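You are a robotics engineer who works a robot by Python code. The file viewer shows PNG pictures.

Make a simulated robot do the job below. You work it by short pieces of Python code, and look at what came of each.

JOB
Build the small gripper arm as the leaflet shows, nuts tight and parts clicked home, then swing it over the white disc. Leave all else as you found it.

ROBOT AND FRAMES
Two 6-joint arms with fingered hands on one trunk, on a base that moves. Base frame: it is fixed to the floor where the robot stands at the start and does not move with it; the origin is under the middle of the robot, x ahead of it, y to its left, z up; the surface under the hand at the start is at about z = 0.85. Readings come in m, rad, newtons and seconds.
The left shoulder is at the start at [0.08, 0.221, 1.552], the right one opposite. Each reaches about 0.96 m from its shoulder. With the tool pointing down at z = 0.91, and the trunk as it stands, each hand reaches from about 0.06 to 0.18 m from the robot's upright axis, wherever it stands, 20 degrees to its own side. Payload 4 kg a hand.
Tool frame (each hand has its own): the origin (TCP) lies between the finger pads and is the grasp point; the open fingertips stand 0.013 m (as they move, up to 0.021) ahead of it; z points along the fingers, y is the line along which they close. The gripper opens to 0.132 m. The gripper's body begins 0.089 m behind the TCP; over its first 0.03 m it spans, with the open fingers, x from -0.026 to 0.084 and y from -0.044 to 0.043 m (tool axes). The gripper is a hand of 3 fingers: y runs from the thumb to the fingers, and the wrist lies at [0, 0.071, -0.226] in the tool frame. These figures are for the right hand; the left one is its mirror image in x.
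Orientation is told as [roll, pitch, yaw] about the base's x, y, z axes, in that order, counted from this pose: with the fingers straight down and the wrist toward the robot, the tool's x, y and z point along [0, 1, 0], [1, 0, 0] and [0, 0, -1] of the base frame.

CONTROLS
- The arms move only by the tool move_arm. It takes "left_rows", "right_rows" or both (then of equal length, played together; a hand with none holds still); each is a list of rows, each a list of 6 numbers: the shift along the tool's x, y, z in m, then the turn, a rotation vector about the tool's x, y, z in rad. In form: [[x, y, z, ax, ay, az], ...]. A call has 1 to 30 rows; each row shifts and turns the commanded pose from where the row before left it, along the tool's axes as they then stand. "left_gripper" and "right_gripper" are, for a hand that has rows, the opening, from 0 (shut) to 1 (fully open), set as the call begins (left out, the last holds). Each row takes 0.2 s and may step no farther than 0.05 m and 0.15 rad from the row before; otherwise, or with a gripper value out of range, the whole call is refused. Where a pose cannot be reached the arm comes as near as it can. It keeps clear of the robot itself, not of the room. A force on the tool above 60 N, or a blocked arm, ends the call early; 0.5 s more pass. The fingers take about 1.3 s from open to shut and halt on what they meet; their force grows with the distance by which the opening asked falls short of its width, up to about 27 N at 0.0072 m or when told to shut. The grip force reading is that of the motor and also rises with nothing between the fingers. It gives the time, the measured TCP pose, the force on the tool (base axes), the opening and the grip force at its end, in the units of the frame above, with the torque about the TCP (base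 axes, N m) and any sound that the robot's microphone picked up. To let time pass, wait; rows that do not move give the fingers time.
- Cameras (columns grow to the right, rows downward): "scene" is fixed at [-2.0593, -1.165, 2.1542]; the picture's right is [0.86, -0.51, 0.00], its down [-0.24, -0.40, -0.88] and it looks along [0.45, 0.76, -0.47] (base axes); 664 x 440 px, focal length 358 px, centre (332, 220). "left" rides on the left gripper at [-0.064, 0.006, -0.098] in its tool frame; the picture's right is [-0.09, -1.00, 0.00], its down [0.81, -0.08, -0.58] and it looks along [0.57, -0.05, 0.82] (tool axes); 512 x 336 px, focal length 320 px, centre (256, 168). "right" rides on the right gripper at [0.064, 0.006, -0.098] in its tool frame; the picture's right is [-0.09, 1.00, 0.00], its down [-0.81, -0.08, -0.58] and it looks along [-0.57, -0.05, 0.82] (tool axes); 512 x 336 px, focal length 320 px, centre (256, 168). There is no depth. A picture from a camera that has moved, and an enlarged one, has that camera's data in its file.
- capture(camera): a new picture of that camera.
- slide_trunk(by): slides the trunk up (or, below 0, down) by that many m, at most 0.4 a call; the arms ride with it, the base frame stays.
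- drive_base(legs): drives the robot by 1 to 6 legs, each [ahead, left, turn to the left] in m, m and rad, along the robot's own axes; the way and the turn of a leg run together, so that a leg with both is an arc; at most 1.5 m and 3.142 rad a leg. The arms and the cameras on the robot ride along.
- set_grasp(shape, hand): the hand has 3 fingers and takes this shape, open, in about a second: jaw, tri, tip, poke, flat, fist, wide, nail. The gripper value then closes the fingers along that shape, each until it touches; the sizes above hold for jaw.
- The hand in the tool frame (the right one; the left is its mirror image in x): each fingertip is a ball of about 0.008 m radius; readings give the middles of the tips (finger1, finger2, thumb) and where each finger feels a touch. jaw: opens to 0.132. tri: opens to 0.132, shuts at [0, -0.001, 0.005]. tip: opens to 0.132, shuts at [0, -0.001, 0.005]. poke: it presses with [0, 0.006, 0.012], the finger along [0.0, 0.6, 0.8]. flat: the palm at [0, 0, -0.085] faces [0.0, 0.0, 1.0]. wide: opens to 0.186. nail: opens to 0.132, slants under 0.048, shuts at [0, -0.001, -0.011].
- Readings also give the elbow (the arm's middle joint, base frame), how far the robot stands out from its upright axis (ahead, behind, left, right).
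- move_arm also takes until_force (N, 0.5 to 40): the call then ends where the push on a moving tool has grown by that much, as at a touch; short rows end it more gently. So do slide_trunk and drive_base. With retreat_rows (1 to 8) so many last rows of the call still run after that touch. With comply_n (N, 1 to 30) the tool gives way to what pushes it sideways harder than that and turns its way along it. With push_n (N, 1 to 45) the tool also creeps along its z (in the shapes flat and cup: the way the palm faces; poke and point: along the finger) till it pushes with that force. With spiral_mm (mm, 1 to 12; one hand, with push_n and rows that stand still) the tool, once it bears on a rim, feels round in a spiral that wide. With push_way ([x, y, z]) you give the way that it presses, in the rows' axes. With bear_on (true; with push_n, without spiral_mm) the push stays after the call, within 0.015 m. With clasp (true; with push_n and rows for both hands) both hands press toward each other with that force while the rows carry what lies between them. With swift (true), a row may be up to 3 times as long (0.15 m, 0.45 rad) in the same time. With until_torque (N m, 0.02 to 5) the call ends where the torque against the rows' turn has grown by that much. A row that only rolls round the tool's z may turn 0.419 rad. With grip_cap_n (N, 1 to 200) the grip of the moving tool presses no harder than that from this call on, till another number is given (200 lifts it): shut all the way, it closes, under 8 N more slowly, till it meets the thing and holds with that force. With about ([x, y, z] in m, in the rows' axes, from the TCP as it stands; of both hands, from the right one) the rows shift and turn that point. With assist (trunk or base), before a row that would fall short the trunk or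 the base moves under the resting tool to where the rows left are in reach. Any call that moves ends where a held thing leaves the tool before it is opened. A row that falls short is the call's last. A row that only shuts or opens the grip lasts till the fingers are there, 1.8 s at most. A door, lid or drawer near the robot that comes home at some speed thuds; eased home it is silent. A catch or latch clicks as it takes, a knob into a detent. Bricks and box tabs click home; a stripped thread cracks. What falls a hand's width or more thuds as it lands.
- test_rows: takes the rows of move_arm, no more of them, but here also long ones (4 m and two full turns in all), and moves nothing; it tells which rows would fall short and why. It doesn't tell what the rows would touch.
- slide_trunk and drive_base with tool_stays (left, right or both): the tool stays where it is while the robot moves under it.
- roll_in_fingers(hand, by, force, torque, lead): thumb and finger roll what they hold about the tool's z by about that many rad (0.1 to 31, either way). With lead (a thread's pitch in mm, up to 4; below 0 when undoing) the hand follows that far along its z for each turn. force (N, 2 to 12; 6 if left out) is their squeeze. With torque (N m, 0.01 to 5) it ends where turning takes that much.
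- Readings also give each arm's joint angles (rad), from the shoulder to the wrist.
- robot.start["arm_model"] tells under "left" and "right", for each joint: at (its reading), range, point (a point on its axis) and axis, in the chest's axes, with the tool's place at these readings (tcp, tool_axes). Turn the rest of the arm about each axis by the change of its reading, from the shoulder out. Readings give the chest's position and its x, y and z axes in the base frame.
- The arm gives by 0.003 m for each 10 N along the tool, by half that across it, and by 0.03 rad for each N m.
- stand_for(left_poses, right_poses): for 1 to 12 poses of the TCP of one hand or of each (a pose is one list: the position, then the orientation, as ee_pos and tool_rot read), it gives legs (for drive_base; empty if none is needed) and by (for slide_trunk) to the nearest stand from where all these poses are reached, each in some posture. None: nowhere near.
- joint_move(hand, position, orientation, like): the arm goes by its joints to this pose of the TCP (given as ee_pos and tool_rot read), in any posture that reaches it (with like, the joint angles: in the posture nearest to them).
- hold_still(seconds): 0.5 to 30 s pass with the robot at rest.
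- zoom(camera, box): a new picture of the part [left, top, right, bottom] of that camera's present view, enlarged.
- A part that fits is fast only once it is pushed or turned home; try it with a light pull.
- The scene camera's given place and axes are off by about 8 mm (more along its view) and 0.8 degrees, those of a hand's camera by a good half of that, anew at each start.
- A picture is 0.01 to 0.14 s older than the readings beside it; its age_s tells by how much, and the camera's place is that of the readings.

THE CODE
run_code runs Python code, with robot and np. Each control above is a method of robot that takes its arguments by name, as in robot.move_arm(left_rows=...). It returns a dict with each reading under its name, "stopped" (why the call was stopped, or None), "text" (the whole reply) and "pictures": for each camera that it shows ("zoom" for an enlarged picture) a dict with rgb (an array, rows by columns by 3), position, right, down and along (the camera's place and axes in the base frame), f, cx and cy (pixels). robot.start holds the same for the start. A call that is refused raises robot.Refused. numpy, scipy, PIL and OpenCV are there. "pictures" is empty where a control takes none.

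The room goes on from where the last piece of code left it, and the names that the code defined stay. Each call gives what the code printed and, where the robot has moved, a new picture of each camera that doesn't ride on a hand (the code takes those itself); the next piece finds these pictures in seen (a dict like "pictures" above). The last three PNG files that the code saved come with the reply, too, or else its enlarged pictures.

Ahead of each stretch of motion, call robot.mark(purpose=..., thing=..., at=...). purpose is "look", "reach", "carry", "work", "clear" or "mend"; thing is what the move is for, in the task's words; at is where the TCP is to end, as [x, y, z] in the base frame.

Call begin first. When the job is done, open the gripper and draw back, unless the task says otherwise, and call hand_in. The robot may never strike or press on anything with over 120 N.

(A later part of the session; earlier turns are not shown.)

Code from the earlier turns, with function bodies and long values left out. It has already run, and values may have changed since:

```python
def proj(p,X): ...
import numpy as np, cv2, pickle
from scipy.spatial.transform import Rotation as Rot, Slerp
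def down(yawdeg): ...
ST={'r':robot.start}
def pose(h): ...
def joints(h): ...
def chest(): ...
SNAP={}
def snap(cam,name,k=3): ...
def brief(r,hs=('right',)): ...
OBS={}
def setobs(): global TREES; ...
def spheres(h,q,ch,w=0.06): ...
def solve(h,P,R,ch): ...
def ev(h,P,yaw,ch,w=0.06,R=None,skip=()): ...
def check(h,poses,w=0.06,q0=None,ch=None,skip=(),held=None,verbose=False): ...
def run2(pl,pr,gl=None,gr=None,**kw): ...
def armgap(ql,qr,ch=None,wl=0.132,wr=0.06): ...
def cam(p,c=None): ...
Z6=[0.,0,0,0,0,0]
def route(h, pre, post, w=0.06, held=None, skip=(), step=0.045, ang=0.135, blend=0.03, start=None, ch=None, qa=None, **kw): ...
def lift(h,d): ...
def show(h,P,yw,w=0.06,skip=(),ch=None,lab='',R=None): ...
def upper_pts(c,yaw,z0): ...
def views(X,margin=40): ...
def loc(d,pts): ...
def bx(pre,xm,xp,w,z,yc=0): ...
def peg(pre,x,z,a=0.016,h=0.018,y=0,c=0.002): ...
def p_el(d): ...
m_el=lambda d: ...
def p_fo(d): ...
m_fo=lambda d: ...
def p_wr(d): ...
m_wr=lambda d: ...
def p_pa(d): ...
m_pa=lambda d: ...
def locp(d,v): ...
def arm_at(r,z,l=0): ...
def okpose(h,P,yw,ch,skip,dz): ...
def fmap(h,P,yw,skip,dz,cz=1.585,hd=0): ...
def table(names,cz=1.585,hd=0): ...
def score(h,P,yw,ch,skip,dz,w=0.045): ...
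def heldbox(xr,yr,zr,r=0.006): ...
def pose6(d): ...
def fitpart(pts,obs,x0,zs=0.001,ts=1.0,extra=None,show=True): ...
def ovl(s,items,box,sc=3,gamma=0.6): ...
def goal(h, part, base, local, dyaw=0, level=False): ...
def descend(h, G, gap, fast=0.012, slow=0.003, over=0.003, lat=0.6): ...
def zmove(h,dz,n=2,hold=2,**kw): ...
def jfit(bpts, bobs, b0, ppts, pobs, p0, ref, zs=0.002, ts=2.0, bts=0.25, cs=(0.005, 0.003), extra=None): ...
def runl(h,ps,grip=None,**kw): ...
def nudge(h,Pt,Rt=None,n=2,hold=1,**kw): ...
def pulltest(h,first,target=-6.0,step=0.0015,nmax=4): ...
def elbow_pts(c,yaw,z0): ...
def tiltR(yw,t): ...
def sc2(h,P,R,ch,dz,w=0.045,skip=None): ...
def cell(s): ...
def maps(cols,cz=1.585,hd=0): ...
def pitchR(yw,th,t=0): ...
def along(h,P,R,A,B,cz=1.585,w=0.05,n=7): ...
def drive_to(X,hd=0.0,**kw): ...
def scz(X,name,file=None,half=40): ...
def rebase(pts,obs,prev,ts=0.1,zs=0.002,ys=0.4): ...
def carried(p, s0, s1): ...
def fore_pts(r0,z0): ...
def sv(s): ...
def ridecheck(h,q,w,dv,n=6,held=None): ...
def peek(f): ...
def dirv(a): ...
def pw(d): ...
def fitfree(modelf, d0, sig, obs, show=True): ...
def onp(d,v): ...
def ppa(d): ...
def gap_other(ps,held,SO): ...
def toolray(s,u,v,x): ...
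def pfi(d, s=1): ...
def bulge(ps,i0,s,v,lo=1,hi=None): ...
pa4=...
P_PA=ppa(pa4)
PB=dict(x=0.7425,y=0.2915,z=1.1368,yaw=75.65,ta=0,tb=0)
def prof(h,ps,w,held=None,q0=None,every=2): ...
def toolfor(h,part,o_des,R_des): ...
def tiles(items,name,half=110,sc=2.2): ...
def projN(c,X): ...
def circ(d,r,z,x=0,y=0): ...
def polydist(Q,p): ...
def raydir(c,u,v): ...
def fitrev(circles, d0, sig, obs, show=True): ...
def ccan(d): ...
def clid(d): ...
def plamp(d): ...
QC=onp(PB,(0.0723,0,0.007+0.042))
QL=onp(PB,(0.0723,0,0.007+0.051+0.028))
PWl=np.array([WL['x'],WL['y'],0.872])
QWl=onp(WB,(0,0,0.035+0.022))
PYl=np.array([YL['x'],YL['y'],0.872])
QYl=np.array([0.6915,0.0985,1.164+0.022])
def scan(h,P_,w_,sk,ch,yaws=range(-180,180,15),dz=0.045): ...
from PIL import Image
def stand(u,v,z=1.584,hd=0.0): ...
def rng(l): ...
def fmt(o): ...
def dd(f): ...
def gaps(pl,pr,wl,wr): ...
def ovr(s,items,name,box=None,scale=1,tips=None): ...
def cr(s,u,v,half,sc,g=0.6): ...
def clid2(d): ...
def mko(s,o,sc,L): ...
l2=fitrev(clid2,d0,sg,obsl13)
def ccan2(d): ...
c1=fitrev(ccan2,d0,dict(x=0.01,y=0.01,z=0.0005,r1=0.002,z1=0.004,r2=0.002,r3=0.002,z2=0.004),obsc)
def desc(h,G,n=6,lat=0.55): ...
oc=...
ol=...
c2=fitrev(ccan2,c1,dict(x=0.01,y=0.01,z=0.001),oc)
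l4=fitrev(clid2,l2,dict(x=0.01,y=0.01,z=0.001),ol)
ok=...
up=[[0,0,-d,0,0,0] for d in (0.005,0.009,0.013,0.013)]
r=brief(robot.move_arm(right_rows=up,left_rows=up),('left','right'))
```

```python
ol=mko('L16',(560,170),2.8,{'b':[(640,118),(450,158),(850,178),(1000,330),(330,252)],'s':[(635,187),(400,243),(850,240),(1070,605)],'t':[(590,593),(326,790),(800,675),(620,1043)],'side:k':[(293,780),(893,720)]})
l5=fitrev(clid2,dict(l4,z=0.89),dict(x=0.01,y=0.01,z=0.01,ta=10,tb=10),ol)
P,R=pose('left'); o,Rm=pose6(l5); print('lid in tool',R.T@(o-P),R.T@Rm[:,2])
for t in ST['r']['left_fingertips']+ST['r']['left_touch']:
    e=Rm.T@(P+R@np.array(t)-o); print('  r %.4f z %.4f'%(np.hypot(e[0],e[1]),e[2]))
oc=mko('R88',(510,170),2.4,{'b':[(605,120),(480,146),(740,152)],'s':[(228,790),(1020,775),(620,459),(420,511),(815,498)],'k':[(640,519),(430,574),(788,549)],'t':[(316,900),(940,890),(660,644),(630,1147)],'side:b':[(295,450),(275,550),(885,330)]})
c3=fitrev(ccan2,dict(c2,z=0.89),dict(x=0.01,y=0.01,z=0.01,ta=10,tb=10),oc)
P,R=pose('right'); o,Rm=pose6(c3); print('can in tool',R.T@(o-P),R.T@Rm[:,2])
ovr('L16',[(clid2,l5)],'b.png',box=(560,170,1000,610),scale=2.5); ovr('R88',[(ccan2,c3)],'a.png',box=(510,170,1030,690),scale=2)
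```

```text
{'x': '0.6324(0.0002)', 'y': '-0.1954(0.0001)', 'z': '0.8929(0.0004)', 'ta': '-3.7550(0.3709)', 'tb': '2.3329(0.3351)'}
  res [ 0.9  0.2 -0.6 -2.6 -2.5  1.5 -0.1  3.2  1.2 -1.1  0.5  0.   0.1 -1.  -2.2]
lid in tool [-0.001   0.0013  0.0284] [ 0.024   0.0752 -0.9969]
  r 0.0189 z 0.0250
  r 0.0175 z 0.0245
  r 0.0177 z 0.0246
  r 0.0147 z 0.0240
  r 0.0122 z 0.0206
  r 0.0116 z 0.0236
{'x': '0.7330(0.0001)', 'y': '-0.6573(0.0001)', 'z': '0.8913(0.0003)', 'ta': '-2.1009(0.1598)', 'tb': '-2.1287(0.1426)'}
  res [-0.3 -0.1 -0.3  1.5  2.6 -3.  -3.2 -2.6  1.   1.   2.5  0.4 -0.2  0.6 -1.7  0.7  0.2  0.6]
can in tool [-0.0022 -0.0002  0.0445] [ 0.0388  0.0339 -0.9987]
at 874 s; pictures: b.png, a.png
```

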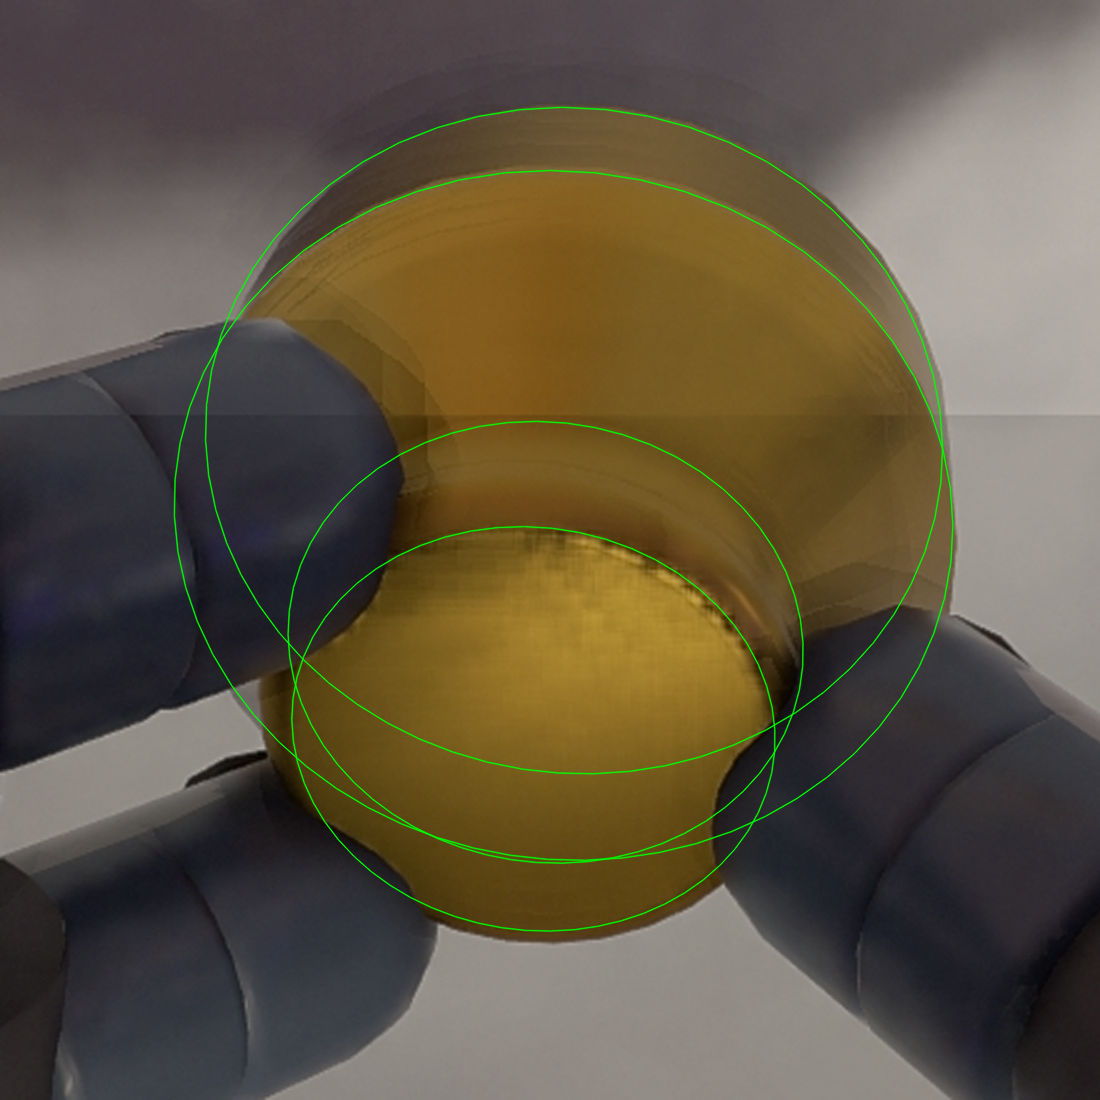

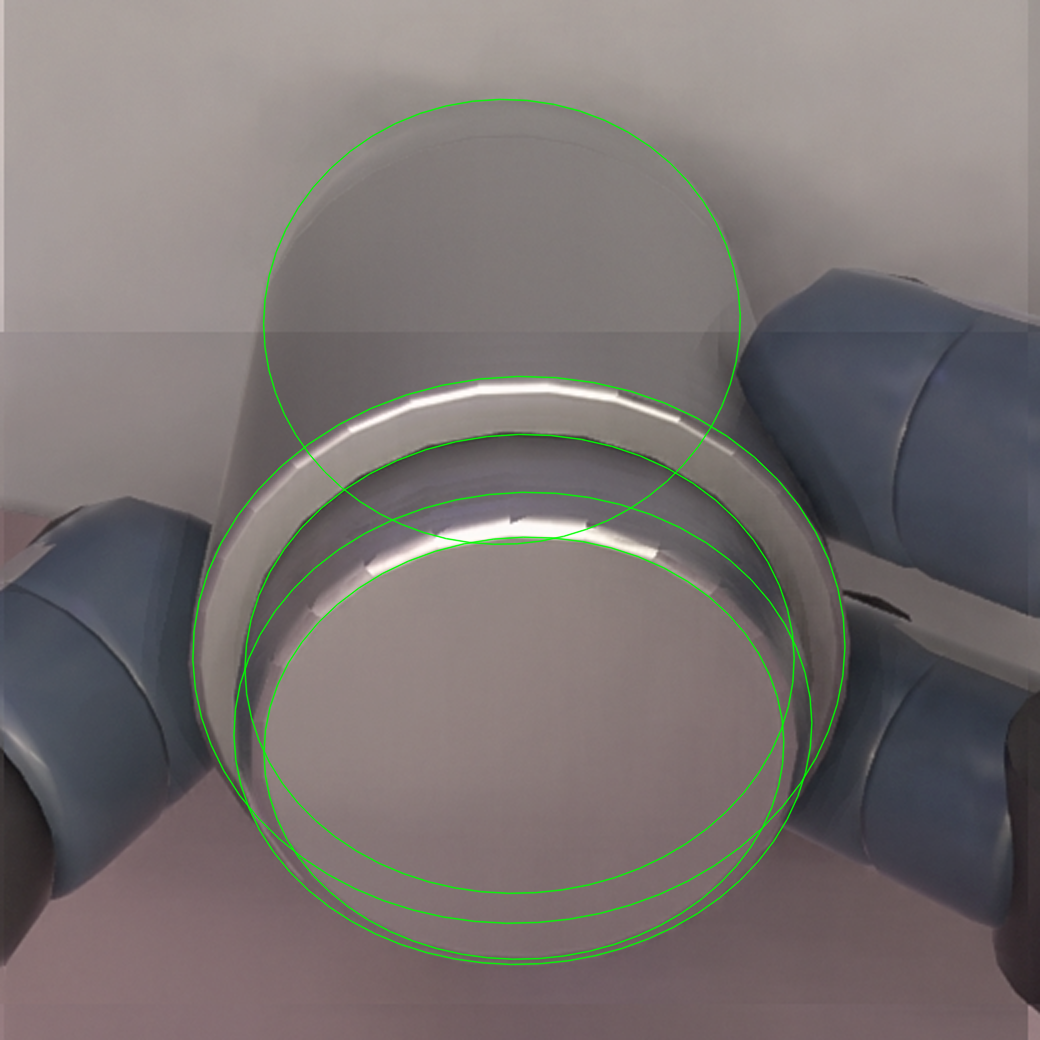

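```python
Image.fromarray(cr('R86',770,430,260,2.4,0.7)).save('a.png')
print(pa4 if 'pa4' in globals() else None); print(PB)
```

```text
{'x': np.float64(0.7420136244537354), 'y': np.float64(0.29028115075227867), 'yaw': np.float64(75.74047792695809), 'bl': np.float64(0.030634925809099926), 'bw': np.float64(0.05123769202102357), 'bh': np.float64(0.03246057146497045), 'ls': np.float64(0.04191396874182916), 'lf': np.float64(0.09046930280663225), 'pw': np.float64(0.031409790682529276), 'ph': np.float64(0.005983621252181526), 'xs': np.float64(0.030461999722329818), 'ys': np.float64(0.01632927952928658), 'sh': np.float64(0.014306555743170937), 'xo': np.float64(0.06936099426509547), 'oh': 0.0145, 'z': np.float64(1.1360403094067872), 'sa': np.float64(0.00805837816449211), 'sw': np.float64(0.05179404522736085), 'ta': np.float64(0.053461827748572444), 'tb': np.float64(0.09405559288487848)}
{'x': 0.7425, 'y': 0.2915, 'z': 1.1368, 'yaw': 75.65, 'ta': 0, 'tb': 0}
at 874 s; pictures: a.png
```

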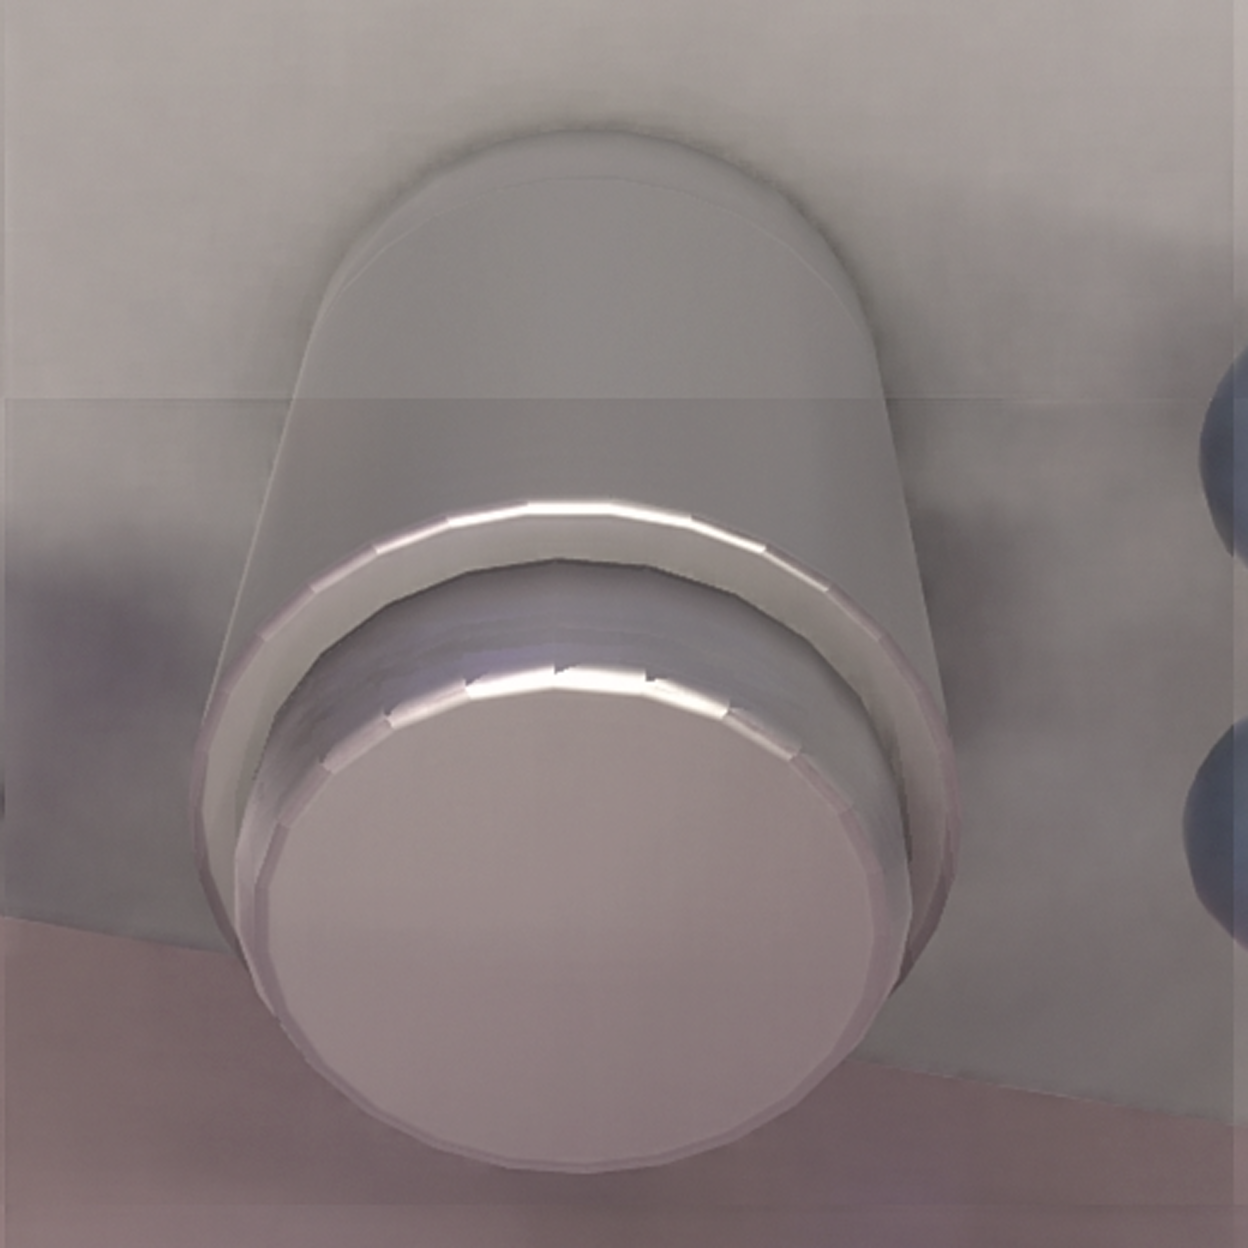

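```python
def ccan3(d): return {'b':(d['r1'],0),'m':(d['r1'],d['zm']),'s':(d['r1'],d['z1']-0.0008),'i':(d['r1']-0.0008,d['z1']),'k':(d['r2'],d['z1']),'u':(d['r4'],d['z2']-0.0008),'t':(d['r3'],d['z2'])}
o85=mko('R85',(613,68),4,{'b':[(635,71),(520,92),(750,92)],'m':[(635,105)],'s':[(197,750),(1070,750),(635,348)],'i':[(211,750),(1054,750),(635,364)],'k':[(620,420),(420,487),(815,463)],'u':[(635,505),(635,1183)],'t':[(297,860),(972,850),(635,531),(635,1166)],'side:b':[(268,440),(1005,440)]})
o86=mko('R86',(510,170),2.4,{'b':[(585,129),(470,153),(720,162)],'m':[(585,177)],'s':[(191,810),(961,820),(570,500)],'i':[(203,810),(949,815),(570,515)],'k':[(560,558),(385,604),(738,595)],'u':[(600,666),(580,1173)],'t':[(267,910),(873,920),(555,687),(580,1163)],'side:b':[(280,450),(240,600),(894,450),(924,600)]})
o88=mko('R88',(510,170),2.4,{'b':[(605,120),(480,146),(740,152)],'m':[(610,163)],'s':[(228,790),(1020,775),(620,459)],'i':[(241,790),(1005,775),(620,473)],'k':[(640,519),(430,574),(788,549)],'u':[(660,623),(630,1158)],'t':[(316,900),(940,890),(660,644),(630,1147)],'side:b':[(295,450),(273,550),(887,330)]})
d0=dict(c2,zm=0.009,r4=0.015,r3=0.0142,r2=0.016)
cS=fitrev(ccan3,d0,dict(x=0.01,y=0.01,z=0.002,r1=0.002,z1=0.004,r2=0.002,r3=0.002,r4=0.002,z2=0.004,zm=0.004),o85+o86)
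cS2=fitrev(ccan3,dict(cS),dict(x=0.01,y=0.01,z=0.0005,z1=0.001,z2=0.001,zm=0.002,r1=0.0003,r2=0.0003,r3=0.0003,r4=0.0003),o86)
c3=fitrev(ccan3,dict(cS2,z=0.89),dict(x=0.01,y=0.01,z=0.01,ta=10,tb=10),o88)
P,R=pose('right'); o,Rm=pose6(c3); print('can in tool',R.T@(o-P),R.T@Rm[:,2])
```

```text
{'x': '0.7288(0.0002)', 'y': '-0.6540(0.0001)', 'z': '0.8567(0.0005)', 'r1': '0.0186(0.0001)', 'z1': '0.0476(0.0004)', 'r2': '0.0159(0.0001)', 'r3': '0.0138(0.0001)', 'r4': '0.0147(0.0001)', 'z2': '0.0552(0.0003)', 'zm': '0.0078(0.0005)'}
  res [ 1.1  1.6 -0.4  1.9  4.3 -3.9 -0.9  5.2 -3.5  1.7  0.2  1.9 -1.6 -0.5  0.5  4.3 -3.8  0.6 -1.1  2.8 -2.1 -0.1 -0.5 -1.1 -0.7 -2.   1.3 -2.5 -1.1  2.6  1.7
 -0.1 -0.8  0.6 -1.1  2.2 -1.3  0.8  1.5 -1.  -1.5 -2.2  0.8  0.9]
{'x': '0.7289(0.0003)', 'y': '-0.6539(0.0000)', 'z': '0.8567(0.0005)', 'z1': '0.0476(0.0003)', 'z2': '0.0552(0.0003)', 'zm': '0.0079(0.0005)', 'r1': '0.0186(0.0001)', 'r2': '0.0159(0.0001)', 'r3': '0.0138(0.0001)', 'r4': '0.0147(0.0001)'}
  res [ 0.5  0.5 -1.1 -0.  -0.4 -0.  -2.1  0.5  1.2  2.1  0.1  0.  -0.  -1.1  1.9  0.3 -0.8  1.7 -1.3 -0.3 -1.  -0.2 -0. ]
{'x': '0.7310(0.0001)', 'y': '-0.6570(0.0001)', 'z': '0.8962(0.0002)', 'ta': '-2.0743(0.1542)', 'tb': '-1.8839(0.1218)'}
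  res [ 0.1  0.2 -0.3 -0.2  0.   0.8 -2.6  1.1  0.6  2.1 -0.4 -0.8  0.6 -1.8  0.7  0.3 -0.6  1.8 -2.5 -0.2 -0.1 -0.1]
can in tool [-0.0002  0.0001  0.0396] [ 0.0346  0.0333 -0.9988]
at 874 s; pictures: none, as the robot has not moved
```

```python
cS2=fitrev(ccan3,dict(cS,z=0.8515,x=0.7307),dict(x=0.01,y=0.01,z=0.0001,z1=0.005,z2=0.005,zm=0.002,r1=0.002,r2=0.002,r3=0.002,r4=0.002),o86)
c3=fitrev(ccan3,dict(cS2,z=0.89),dict(x=0.01,y=0.01,z=0.01,ta=10,tb=10),o88)
P,R=pose('right'); o,Rm=pose6(c3); oc_t,ac_t=R.T@(o-P),R.T@Rm[:,2]; print('can in tool',oc_t,ac_t)
P,R=pose('left'); o,Rm=pose6(l5); ol_t,al_t=R.T@(o-P),R.T@Rm[:,2]
def upright(psi,a_t):
    R=down(psi); a=R@a_t; v=np.cross(a,[0,0,1]); return Rot.from_rotvec(v/np.linalg.norm(v)*np.arcsin(np.linalg.norm(v))).as_matrix()@R
SEAT=onp(PB,[0.0705,0,0.006]); print(SEAT)
OBS.pop('can',None); OBS.pop('lid',None); setobs()
for psi in (155,165,175,185,195):
    Rt=upright(psi,ac_t)
    for dz in (0,0.035):
        show('right',SEAT+[0,0,dz]-Rt@oc_t,psi,w=0.045,R=Rt)
for p in [(0.72,0.55,1.15),(0.76,0.53,1.15),(0.76,0.53,1.2),(0.78,0.52,1.1)]:
    for psi in (120,140):
        o=ev('left',np.array(p),psi,chest(),w=0.02); Rt=upright(170,ac_t); q=solve('right',SEAT-Rt@oc_t,Rt,chest())[0]
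        print(p,psi,round(o[0],2),o[1],round(armgap(o[2],q,wl=0.02,wr=0.05),3))
```

```text
{'x': '0.7314(0.0002)', 'y': '-0.6541(0.0000)', 'z': '0.8515(0.0001)', 'z1': '0.0494(0.0003)', 'z2': '0.0573(0.0002)', 'zm': '0.0082(0.0005)', 'r1': '0.0193(0.0001)', 'r2': '0.0165(0.0001)', 'r3': '0.0143(0.0001)', 'r4': '0.0153(0.0001)'}
  res [ 0.6  0.5 -1.1 -0.  -0.4  0.  -1.9  0.3  1.   1.9  0.1 -0.  -0.1 -1.1  1.8  0.3 -0.8  1.7 -1.2 -0.3 -0.9 -0.1  0. ]
{'x': '0.7335(0.0001)', 'y': '-0.6573(0.0001)', 'z': '0.8910(0.0002)', 'ta': '-2.0747(0.1539)', 'tb': '-1.8692(0.1208)'}
  res [ 0.1  0.2 -0.3 -0.3  0.1  0.9 -2.4  1.   0.5  1.9 -0.4 -0.8  0.6 -1.8  0.7  0.3 -0.5  1.7 -2.3 -0.2 -0.  -0. ]
can in tool [-0.0027 -0.0002  0.0448] [ 0.0343  0.0333 -0.9989]
[0.76   0.3598 1.1428]
 right 155 [0.761 0.358 1.188] m0.31 c0.017 green2 [-1.03  0.93  0.    0.83 -0.67 -1.7  -1.78]
 right 155 [0.761 0.358 1.223] m0.24 c0.051 green2 [-1.03  0.95  0.    0.89 -0.68 -1.76 -1.83]
 right 165 [0.761 0.358 1.188] m0.38 c0.017 green2 [-1.03  0.89  0.    0.92 -0.65 -1.63 -1.94]
 right 165 [0.761 0.358 1.223] m0.32 c0.051 green2 [-1.03  0.91  0.    0.98 -0.65 -1.69 -1.99]
 right 175 [0.761 0.359 1.188] m0.45 c0.016 green2 [-1.03  0.84  0.    1.   -0.61 -1.55 -2.1 ]
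 right 175 [0.761 0.359 1.223] m0.39 c0.051 green2 [-1.03  0.87  0.    1.05 -0.61 -1.62 -2.15]
 right 185 [0.761 0.359 1.188] m0.52 c0.016 red2 [-1.02  0.81  0.    1.06 -0.55 -1.49 -2.27]
 right 185 [0.761 0.359 1.223] m0.45 c0.050 palm2 [-1.02  0.84  0.    1.11 -0.54 -1.55 -2.31]
 right 195 [0.762 0.359 1.188] m0.57 c0.016 red2 [-1.01  0.78  0.    1.12 -0.47 -1.42 -2.43]
 right 195 [0.762 0.359 1.223] m0.51 c0.048 palm2 [-1.01  0.81  0.    1.17 -0.46 -1.49 -2.47]
Traceback (most recent call last):
  File "code352", line 16, in <module>
    print(p,psi,round(o[0],2),o[1],round(armgap(o[2],q,wl=0.02,wr=0.05),3))
                      ~^^^
TypeError: 'NoneType' object is not subscriptable
at 874 s; pictures: none, as the robot has not moved
```

```python
Rt=upright(175,ac_t); q=solve('right',SEAT-Rt@oc_t,Rt,chest())[0]
for p in [(0.80,0.50,1.12),(0.80,0.50,1.17),(0.80,0.52,1.2),(0.83,0.50,1.17),(0.83,0.48,1.2),(0.78,0.52,1.15)]:
    for psi in (120,135,150,165):
        o=ev('left',np.array(p),psi,chest(),w=0.02)
        if o: print(p,psi,round(o[0],2),np.round(o[1][0],3),o[1][1],round(armgap(o[2],q,wl=0.02,wr=0.05),3))
print()
for u,v in [(0.134,0.185),(0.17,0.17),(0.17,0.21),(0.2,0.2),(0.14,0.25),(0.14,0.12)]:
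    ch=stand(u,v)
    print('== stand',u,v)
    print(' Qlid l',fmt(scan('left',QL,0.04,('palm2',),ch,yaws=range(90,240,15))))
    for h in ('left','right'):
        print(' wl',h,fmt(scan(h,PWl,0.035,('wl',),ch,yaws=[9,99,189,279])),'| yl',fmt(scan(h,PYl,0.035,('yl',),ch,yaws=[-10,80,170,260])),'| Qwl',fmt(scan(h,QWl,0.03,('wrist2','palm2'),ch,yaws=[75,165,255,345],dz=0.035)),'| Qyl',fmt(scan(h,QYl,0.03,('elbow',),ch,yaws=[75,165,255,345],dz=0.035)))
```

```text
(0.8, 0.5, 1.12) 120 0.05 0.087 green2 0.052
(0.8, 0.5, 1.12) 135 0.19 0.094 green2 0.053
(0.8, 0.5, 1.12) 150 0.33 0.103 green2 0.049
(0.8, 0.5, 1.12) 165 0.46 0.098 red2 0.041
(0.8, 0.5, 1.17) 135 0.09 0.102 green2 0.034
(0.8, 0.5, 1.17) 150 0.22 0.106 red2 0.027
(0.8, 0.5, 1.17) 165 0.34 0.101 red2 0.017
(0.8, 0.52, 1.2) 135 0.03 0.128 green2 0.035
(0.8, 0.52, 1.2) 150 0.16 0.131 red2 0.029
(0.8, 0.52, 1.2) 165 0.27 0.126 red2 0.02
(0.83, 0.5, 1.17) 120 0.0 0.111 green2 0.032
(0.83, 0.5, 1.17) 135 0.14 0.117 green2 0.029
(0.83, 0.5, 1.17) 150 0.27 0.113 green2 0.023
(0.83, 0.5, 1.17) 165 0.38 0.108 green2 0.014
(0.83, 0.48, 1.2) 135 0.09 0.106 green2 0.008
(0.83, 0.48, 1.2) 150 0.21 0.101 green2 0.0
(0.83, 0.48, 1.2) 165 0.31 0.096 green2 -0.01
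(0.78, 0.52, 1.15) 135 0.09 0.111 green2 0.056
(0.78, 0.52, 1.15) 150 0.23 0.118 green2 0.051
(0.78, 0.52, 1.15) 165 0.35 0.119 red2 0.042

== stand 0.134 0.185
 Qlid l 135(0.1/50) 150(0.2/50) 210(0.2/49) 225(0.1/49)
 wl left 99(0.6/19) | yl 80(0.7/54) 170(0.8/64) | Qwl - | Qyl 165(0.1/22)
 wl right - | yl 170(0.8/64) 260(0.8/34) | Qwl 165(0.3/27) 255(0.4/25) | Qyl 165(0.2/22) 255(0.1/19)
== stand 0.17 0.17
 Qlid l 150(0.1/50) 165(0.1/50) 210(0.2/49) 225(0.1/49)
 wl left 99(0.6/19) | yl 80(0.7/54) 170(0.7/64) | Qwl - | Qyl 165(0.1/22)
 wl right - | yl 170(0.7/64) 260(0.7/36) | Qwl 165(0.3/27) 255(0.4/25) | Qyl 165(0.2/22) 255(0.1/19)
== stand 0.17 0.21
 Qlid l 150(0.1/50) 210(0.1/49)
 wl left 99(0.5/19) | yl 80(0.8/54) 170(0.8/64) | Qwl - | Qyl 165(0.2/22)
 wl right - | yl 170(0.7/64) 260(0.7/35) | Qwl 165(0.2/27) 255(0.3/25) | Qyl 165(0.2/22) 255(0.1/19)
== stand 0.2 0.2
 Qlid l 150(0.1/50) 210(0.1/49)
 wl left 99(0.5/19) | yl 80(0.7/54) 170(0.7/64) | Qwl - | Qyl 165(0.2/22)
 wl right - | yl 170(0.7/64) 260(0.7/36) 350(0.1/34) | Qwl 165(0.2/27) 255(0.3/25) | Qyl 165(0.1/22) 255(0.1/19)
== stand 0.14 0.25
 Qlid l 135(0.1/50) 150(0.1/50) 195(0.1/49) 210(0.1/49)
 wl left 99(0.5/19) | yl 80(0.9/54) 170(0.8/64) | Qwl - | Qyl 75(0.1/20) 165(0.2/22)
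 wl right - | yl 170(0.7/64) 260(0.7/34) | Qwl 165(0.2/27) 255(0.3/25) | Qyl 165(0.2/22)
== stand 0.14 0.12
 Qlid l 135(0.1/50) 150(0.2/50) 165(0.2/50) 210(0.2/49) 225(0.2/49)
 wl left 99(0.8/19) | yl 80(0.6/54) 170(0.5/64) 260(0.1/43) | Qwl - | Qyl -
 wl right - | yl 170(0.7/64) 260(0.7/36) 350(0.1/38) | Qwl 165(0.4/27) 255(0.4/25) | Qyl 165(0.2/22) 255(0.2/19)
at 874 s; pictures: none, as the robot has not moved
```

```python
def heldcyl(o_t,a_t,r,h,rr=0.006):
    out=[]; e1=np.cross(a_t,[0,1,0]); e1/=np.linalg.norm(e1); e2=np.cross(a_t,e1)
    for z in np.linspace(rr,h-rr,4):
        for t in np.linspace(0,2*np.pi,10,endpoint=False):
            out.append(np.r_[o_t+a_t*z+(r-rr)*(e1*np.cos(t)+e2*np.sin(t)),rr*1.2])
    return np.array(out)
hc=heldcyl(oc_t,ac_t,0.0195,0.057); hl=heldcyl(ol_t,al_t,0.021,0.028)
WLp=(np.array([0.795,0.515,1.125]),down(145))
pl=route('left',[lift('left',0.02)],[WLp],w=0.02,held=hl,cl=0.05,cp=0.05,other=np.vstack(spheres('right',joints('right'),chest(),0.035)))
ql=check('left',pl,w=0.02,held=hl); prof('left',pl,0.02,held=hl)
Rt=upright(172,ac_t); HQ=(SEAT+[0,0,0.038]-Rt@oc_t,Rt)
pr=route('right',[lift('right',0.02)],[(HQ[0]+[0.02,-0.012,0.018],Rt),HQ],w=0.035,held=hc,cl=0.05,cp=0.04,other=np.vstack(spheres('left',ql,chest(),0.02)))
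qr=check('right',pr,w=0.035,held=hc); prof('right',pr,0.035,held=hc)
print(gaps(pl,pr,0.02,0.035)); print(np.array([p[0] for p in pr]))
```

```text
left: 21 rows, ikerr 0.0000, margin 0.25 @12, clear 0.042 green2 @15, dq 0.19
0:0.045leaf 2:0.048smot 4:0.050elbo 6:0.044smot 8:0.058elbo 10:0.053wris 12:0.052palm 14:0.042gree 16:0.048gree 18:0.087gree 20:0.112gree
right: 26 rows, ikerr 0.0000, margin 0.15 @17, clear 0.022 palm2 @25, dq 0.14
0:0.037wall 2:0.034wall 4:0.036wall 6:0.043wall 8:0.046leaf 10:0.047leaf 12:0.052leaf 14:0.062leaf 16:0.079leaf 18:0.091fore 20:0.051palm 22:0.030palm 24:0.022palm
[0.112 0.108 0.11  0.12  0.143 0.166 0.187 0.204 0.212 0.216 0.224 0.235 0.238 0.24  0.24  0.238 0.228 0.218 0.207 0.193 0.176 0.155 0.136 0.115 0.083 0.068]
[[ 0.7355 -0.644   0.9546]
 [ 0.7491 -0.6039  0.9678]
 [ 0.7617 -0.5631  0.9804]
 [ 0.773  -0.5228  0.9956]
 [ 0.783  -0.4828  1.0125]
 [ 0.7918 -0.4431  1.0306]
 [ 0.7995 -0.4034  1.0494]
 [ 0.8062 -0.3637  1.0683]
 [ 0.812  -0.3237  1.0871]
 [ 0.8171 -0.2833  1.1052]
 [ 0.8216 -0.2425  1.1225]
 [ 0.8255 -0.2012  1.1388]
 [ 0.8288 -0.1594  1.1538]
 [ 0.8316 -0.1171  1.1675]
 [ 0.8336 -0.0744  1.1801]
 [ 0.8348 -0.0313  1.1915]
 [ 0.835   0.012   1.2018]
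 [ 0.834   0.0555  1.2112]
 [ 0.8316  0.0992  1.2197]
 [ 0.8277  0.1429  1.2272]
 [ 0.8221  0.1867  1.2336]
 [ 0.8144  0.2302  1.2388]
 [ 0.8044  0.2735  1.2423]
 [ 0.7916  0.3161  1.2437]
 [ 0.7743  0.3488  1.2368]
 [ 0.7611  0.3585  1.2256]]
at 874 s; pictures: none, as the robot has not moved
```

```python
robot.mark(purpose='carry',thing='grey can',at=[float(v) for v in SEAT-Rt@oc_t])
r=run2(pl,pr)
print(r['left_fingertips'],r['right_fingertips'])
snap('right','R89'); snap('left','L17')
Image.fromarray(SNAP['R89']['rgb']).save('a.png'); Image.fromarray(SNAP['L17']['rgb']).save('b.png')
```

```text
> left joints allow a turn about the tool's z of: [0.349, -0.873]
  > right joints allow a turn about the tool's z of: [0.873, -0.873]
 t=880.2 left pos [0.7952, 0.5157, 1.1225] rpy [  0.5  -0.1 145.1] F [0.6, 0.5, 0.3] M [-0.04, -0.04, -0.01] w 0.0168 gf 27.5
    {'left_touch': [[-0.0087, 0.0131, 0.0059], [0.007, 0.0105, 0.0082], [-0.0012, -0.0092, 0.0035]]}
 t=880.2 right pos [0.7622, 0.3618, 1.2295] rpy [  2.2  -2.1 171.7] F [-0.4, -0.9, -1.3] M [-0.01, 0.01, -0.01] w 0.0312 gf 27.0
    {'right_touch': [[0.0099, 0.0182, 0.0043], [-0.0096, 0.0171, 0.0036], [0.0002, -0.0178, 0.0035]]}
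[[-0.0117, 0.0169, 0.0043], [0.013, 0.0141, 0.0045], [0.0001, -0.0147, 0.0034]] [[0.0119, 0.023, 0.0049], [-0.0119, 0.0204, 0.005], [0.0004, -0.023, 0.0035]]
at 880 s; pictures: scene, L17.png, a.png, b.png
```

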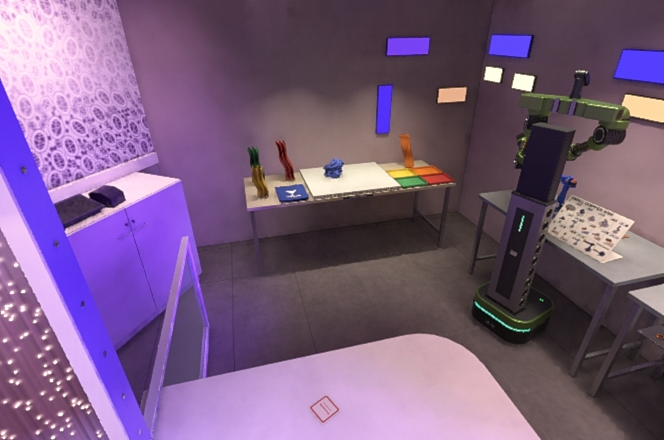

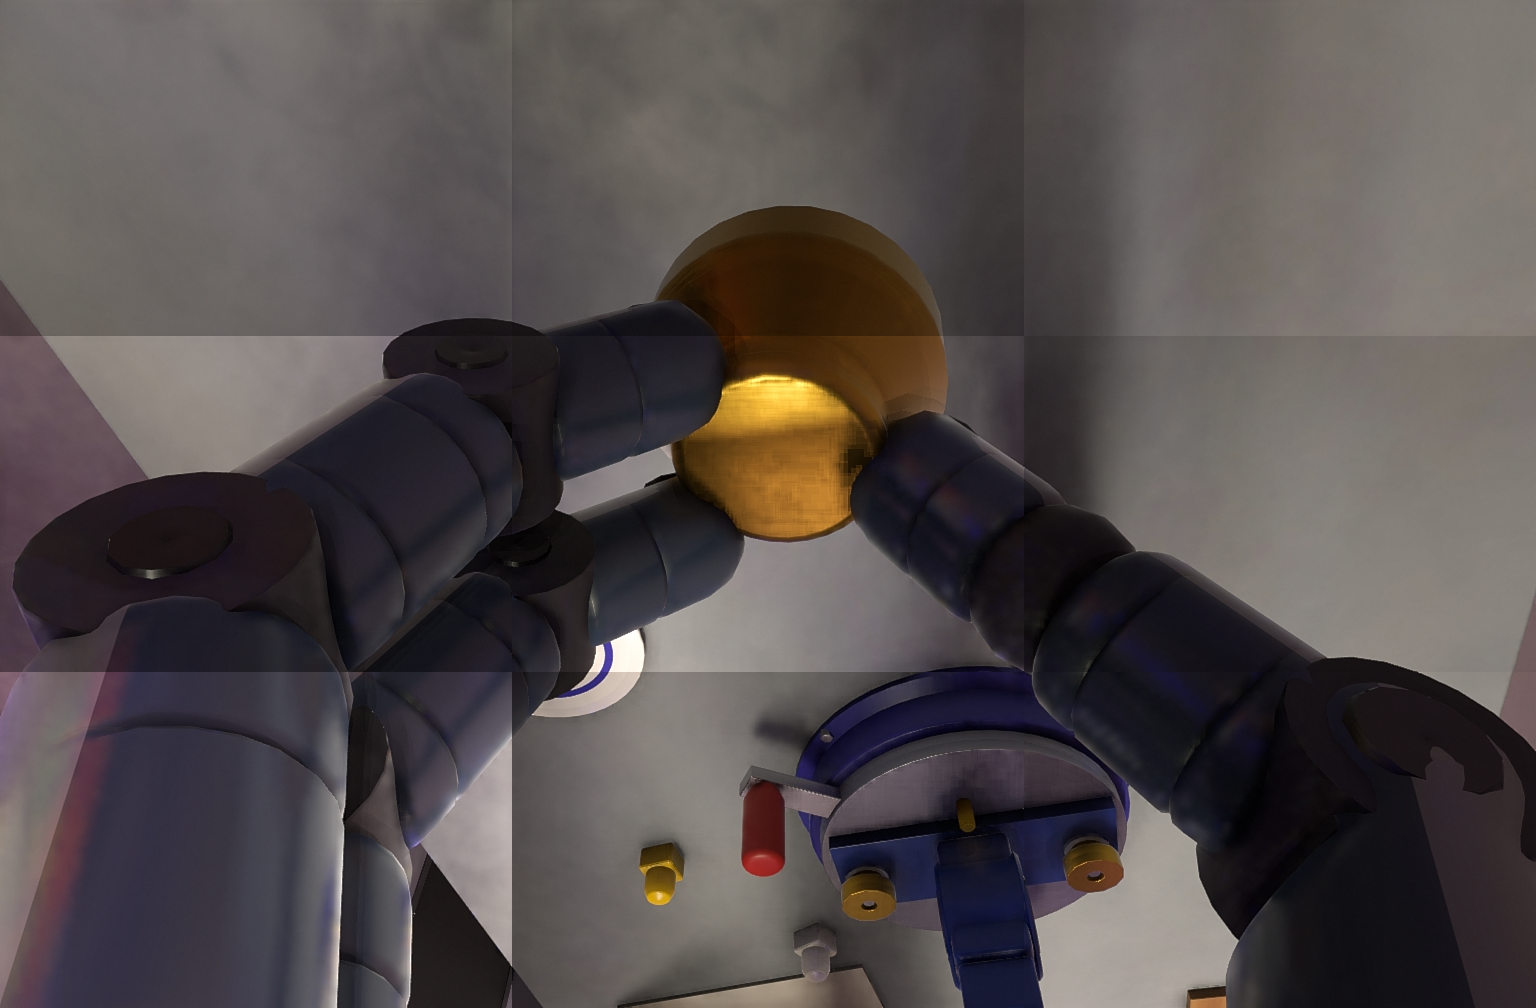

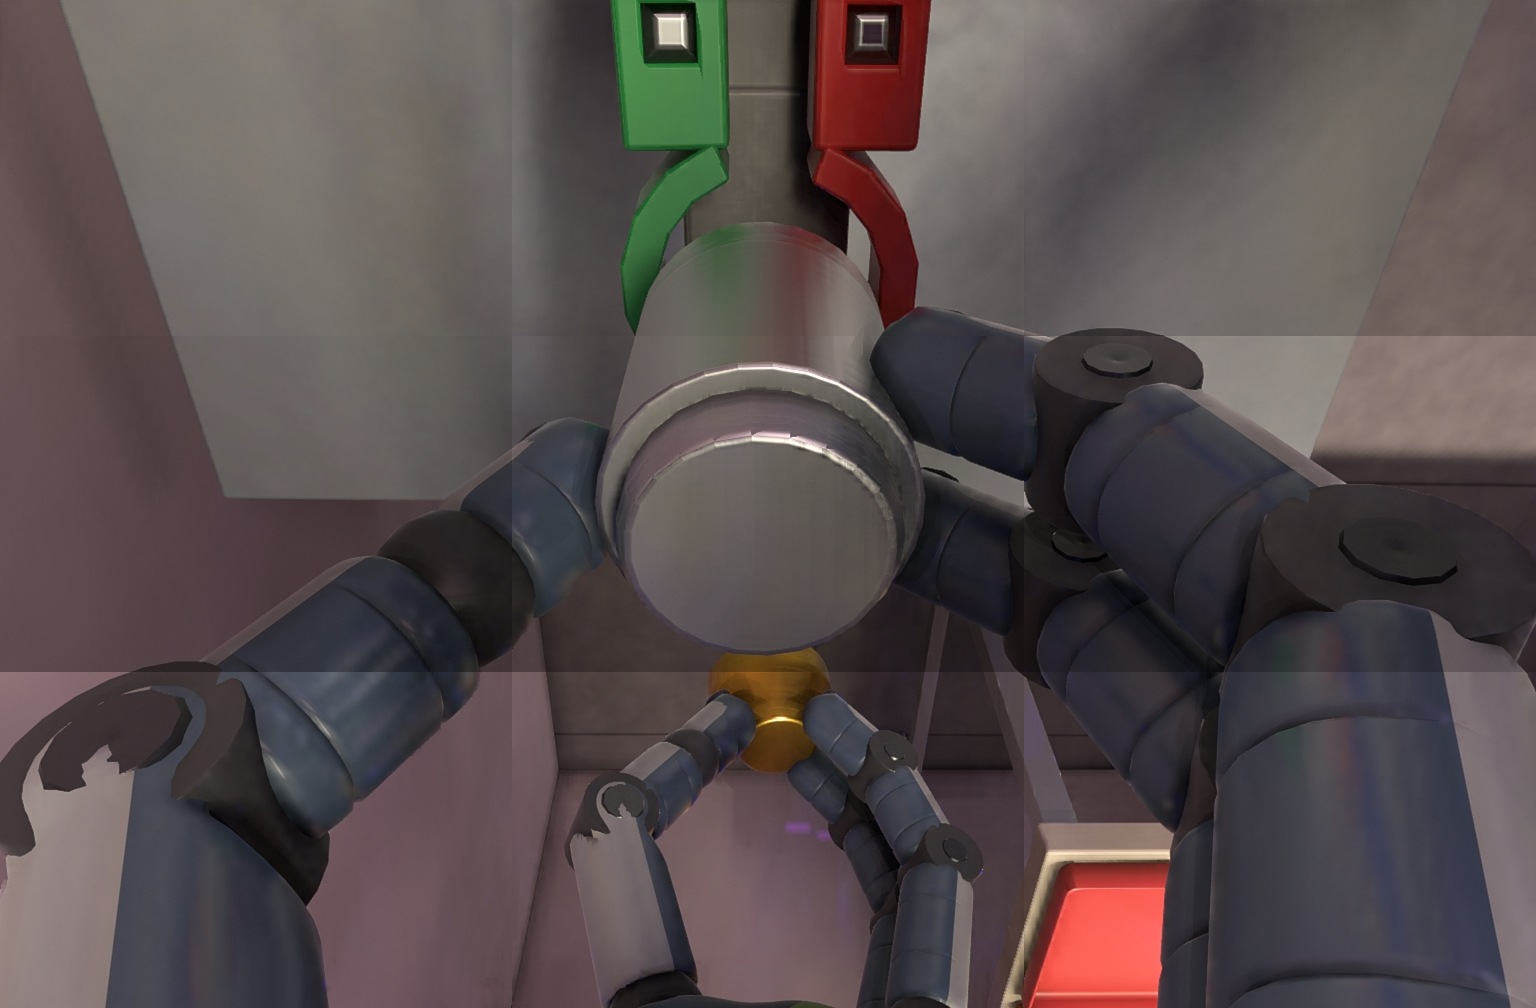

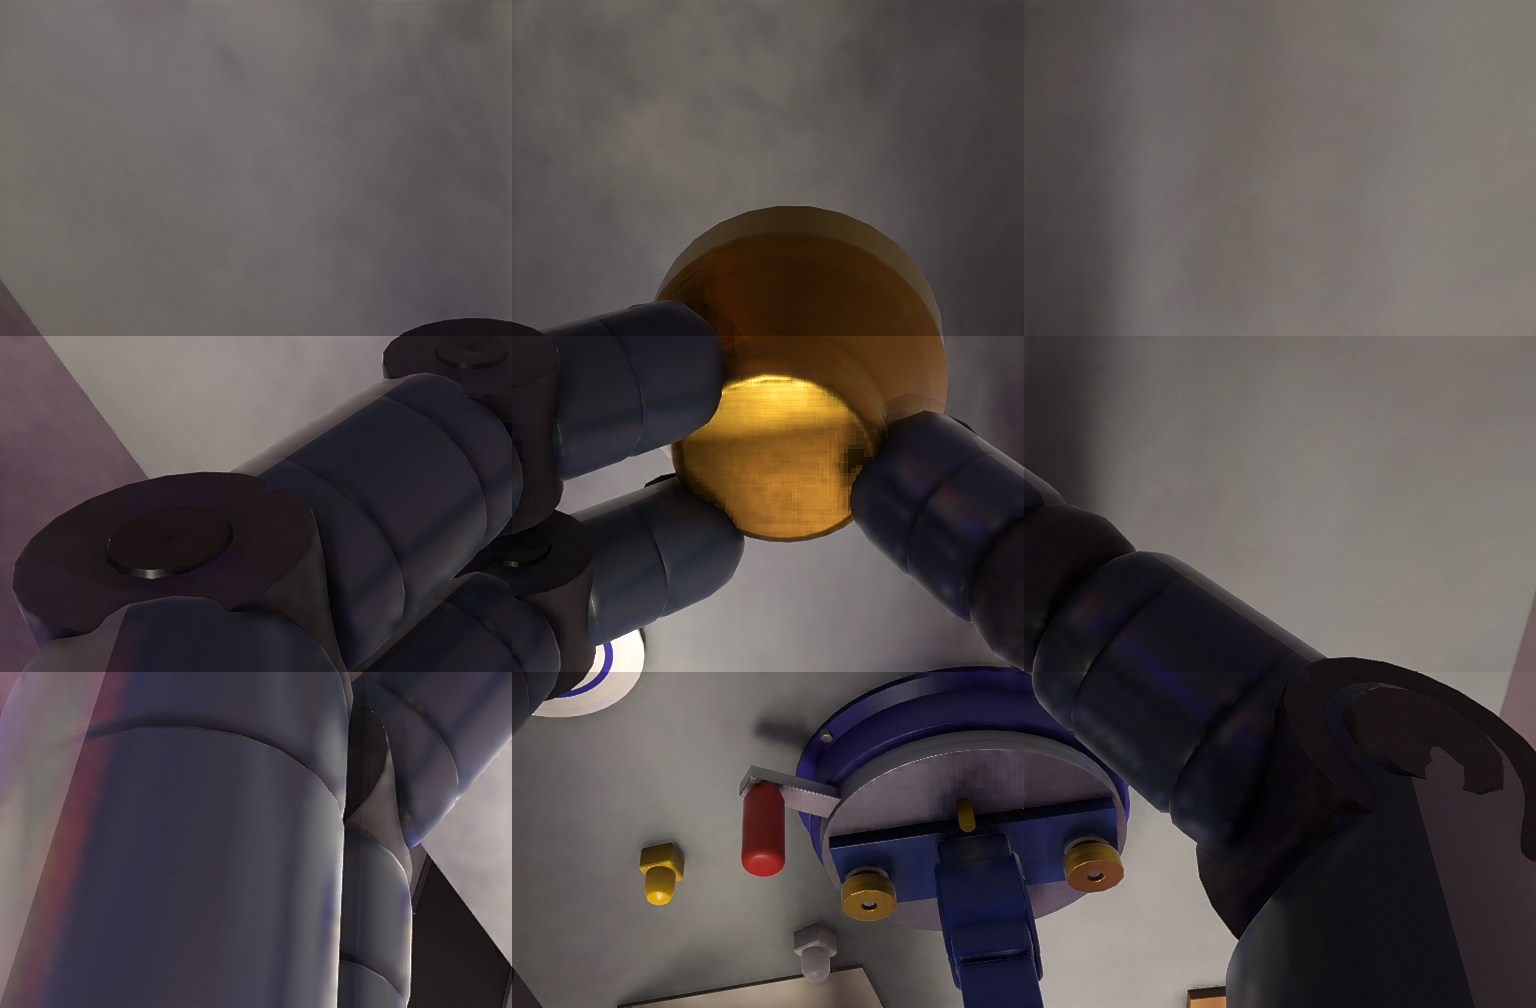

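```python
Xp=onp(PB,[0.055,0,0.015])
T=[]
for s in ['R68','R69','R70','R71','R72','R73','R74','R75','R76','R77','R78','R79','R80','R81','R82','R83','R84']:
    p=cam(s); d=Xp-p['position']
    if d@p['along']<=0: continue
    u=proj(p,Xp)
    if 0<u[0]<1536 and 0<u[1]<1008:
        t=cr(s,u[0],u[1],230,0.85,0.7).copy(); cv2.putText(t,s+' %d %d'%tuple(u),(3,15),0,0.5,(255,255,0),1); T.append(t)
while len(T)%4: T.append(np.zeros_like(T[0]))
Image.fromarray(np.vstack([np.hstack(T[i:i+4]) for i in range(0,len(T),4)])).save('v.png')
print({k:np.round(v,4) for k,v in P_PA.items()})
```

```text
{'tpp': array([0.0153, 0.0256, 0.0325]), 'tpm': array([ 0.0153, -0.0256,  0.0325]), 'tmm': array([-0.0153, -0.0256,  0.0325]), 'tmp': array([-0.0153,  0.0256,  0.0325]), 'tc': array([0.    , 0.    , 0.0325]), 'bpp': array([0.0153, 0.0256, 0.    ]), 'bpm': array([ 0.0153, -0.0256,  0.    ]), 'bmm': array([-0.0153, -0.0256,  0.    ]), 'bmp': array([-0.0153,  0.0256,  0.    ]), 'bc': array([0., 0., 0.]), 'spp': array([0.0419, 0.0259, 0.006 ]), 'spm': array([ 0.0419, -0.0259,  0.006 ]), 'smm': array([ 0.0153, -0.0259,  0.006 ]), 'smp': array([0.0153, 0.0259, 0.006 ]), 'sc': array([0.0286, 0.    , 0.006 ]), 'ppp': array([0.0905, 0.0157, 0.006 ]), 'ppm': array([ 0.0905, -0.0157,  0.006 ]), 'pmm': array([ 0.0419, -0.0157,  0.006 ]), 'pmp': array([0.0419, 0.0157, 0.006 ]), 'pc': array([0.0662, 0.    , 0.006 ]), 'qpp': array([0.0905, 0.0157, 0.    ]), 'qpm': array([ 0.0905, -0.0157,  0.    ]), 'qmm': array([ 0.0419, -0.0157,  0.    ]), 'qmp': array([0.0419, 0.0157, 0.    ]), 'qc': array([0.0662, 0.    , 0.    ]), 'lbpp': array([0.0345, 0.0204, 0.006 ]), 'lbpm': array([0.0345, 0.0123, 0.006 ]), 'lbmm': array([0.0264, 0.0123, 0.006 ]), 'lbmp': array([0.0264, 0.0204, 0.006 ]), 'lbc': array([0.0305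, 0.0163, 0.006 ]), 'lspp': array([0.0345, 0.0204, 0.0183]), 'lspm': array([0.0345, 0.0123, 0.0183]), 'lsmm': array([0.0264, 0.0123, 0.0183]), 'lsmp': array([0.0264, 0.0204, 0.0183]), 'lsc': array([0.0305, 0.0163, 0.0183]), 'ltpp': array([0.0325, 0.0184, 0.0203]), 'ltpm': array([0.0325, 0.0143, 0.0203]), 'ltmm': array([0.0284, 0.0143, 0.0203]), 'ltmp': array([0.0284, 0.0184, 0.0203]), 'ltc': array([0.0305, 0.0163, 0.0203]), 'rbpp': array([ 0.0345, -0.0123,  0.006 ]), 'rbpm': array([ 0.0345, -0.0204,  0.006 ]), 'rbmm': array([ 0.0264, -0.0204,  0.006 ]), 'rbmp': array([ 0.0264, -0.0123,  0.006 ]), 'rbc': array([ 0.0305, -0.0163,  0.006 ]), 'rspp': array([ 0.0345, -0.0123,  0.0183]), 'rspm': array([ 0.0345, -0.0204,  0.0183]), 'rsmm': array([ 0.0264, -0.0204,  0.0183]), 'rsmp': array([ 0.0264, -0.0123,  0.0183]), 'rsc': array([ 0.0305, -0.0163,  0.0183]), 'rtpp': array([ 0.0325, -0.0143,  0.0203]), 'rtpm': array([ 0.0325, -0.0184,  0.0203]), 'rtmm': array([ 0.0284, -0.0184,  0.0203]), 'rtmp': array([ 0.0284, -0.0143,  0.0203]), 'rtc': array([ 0.0305, -0.0163,  0.0203]), 'o': array([0.0694, 0.    , 0.0205]), 'ob': array([0.0694, 0.    , 0.006 ])}
at 880 s; pictures: v.png
```

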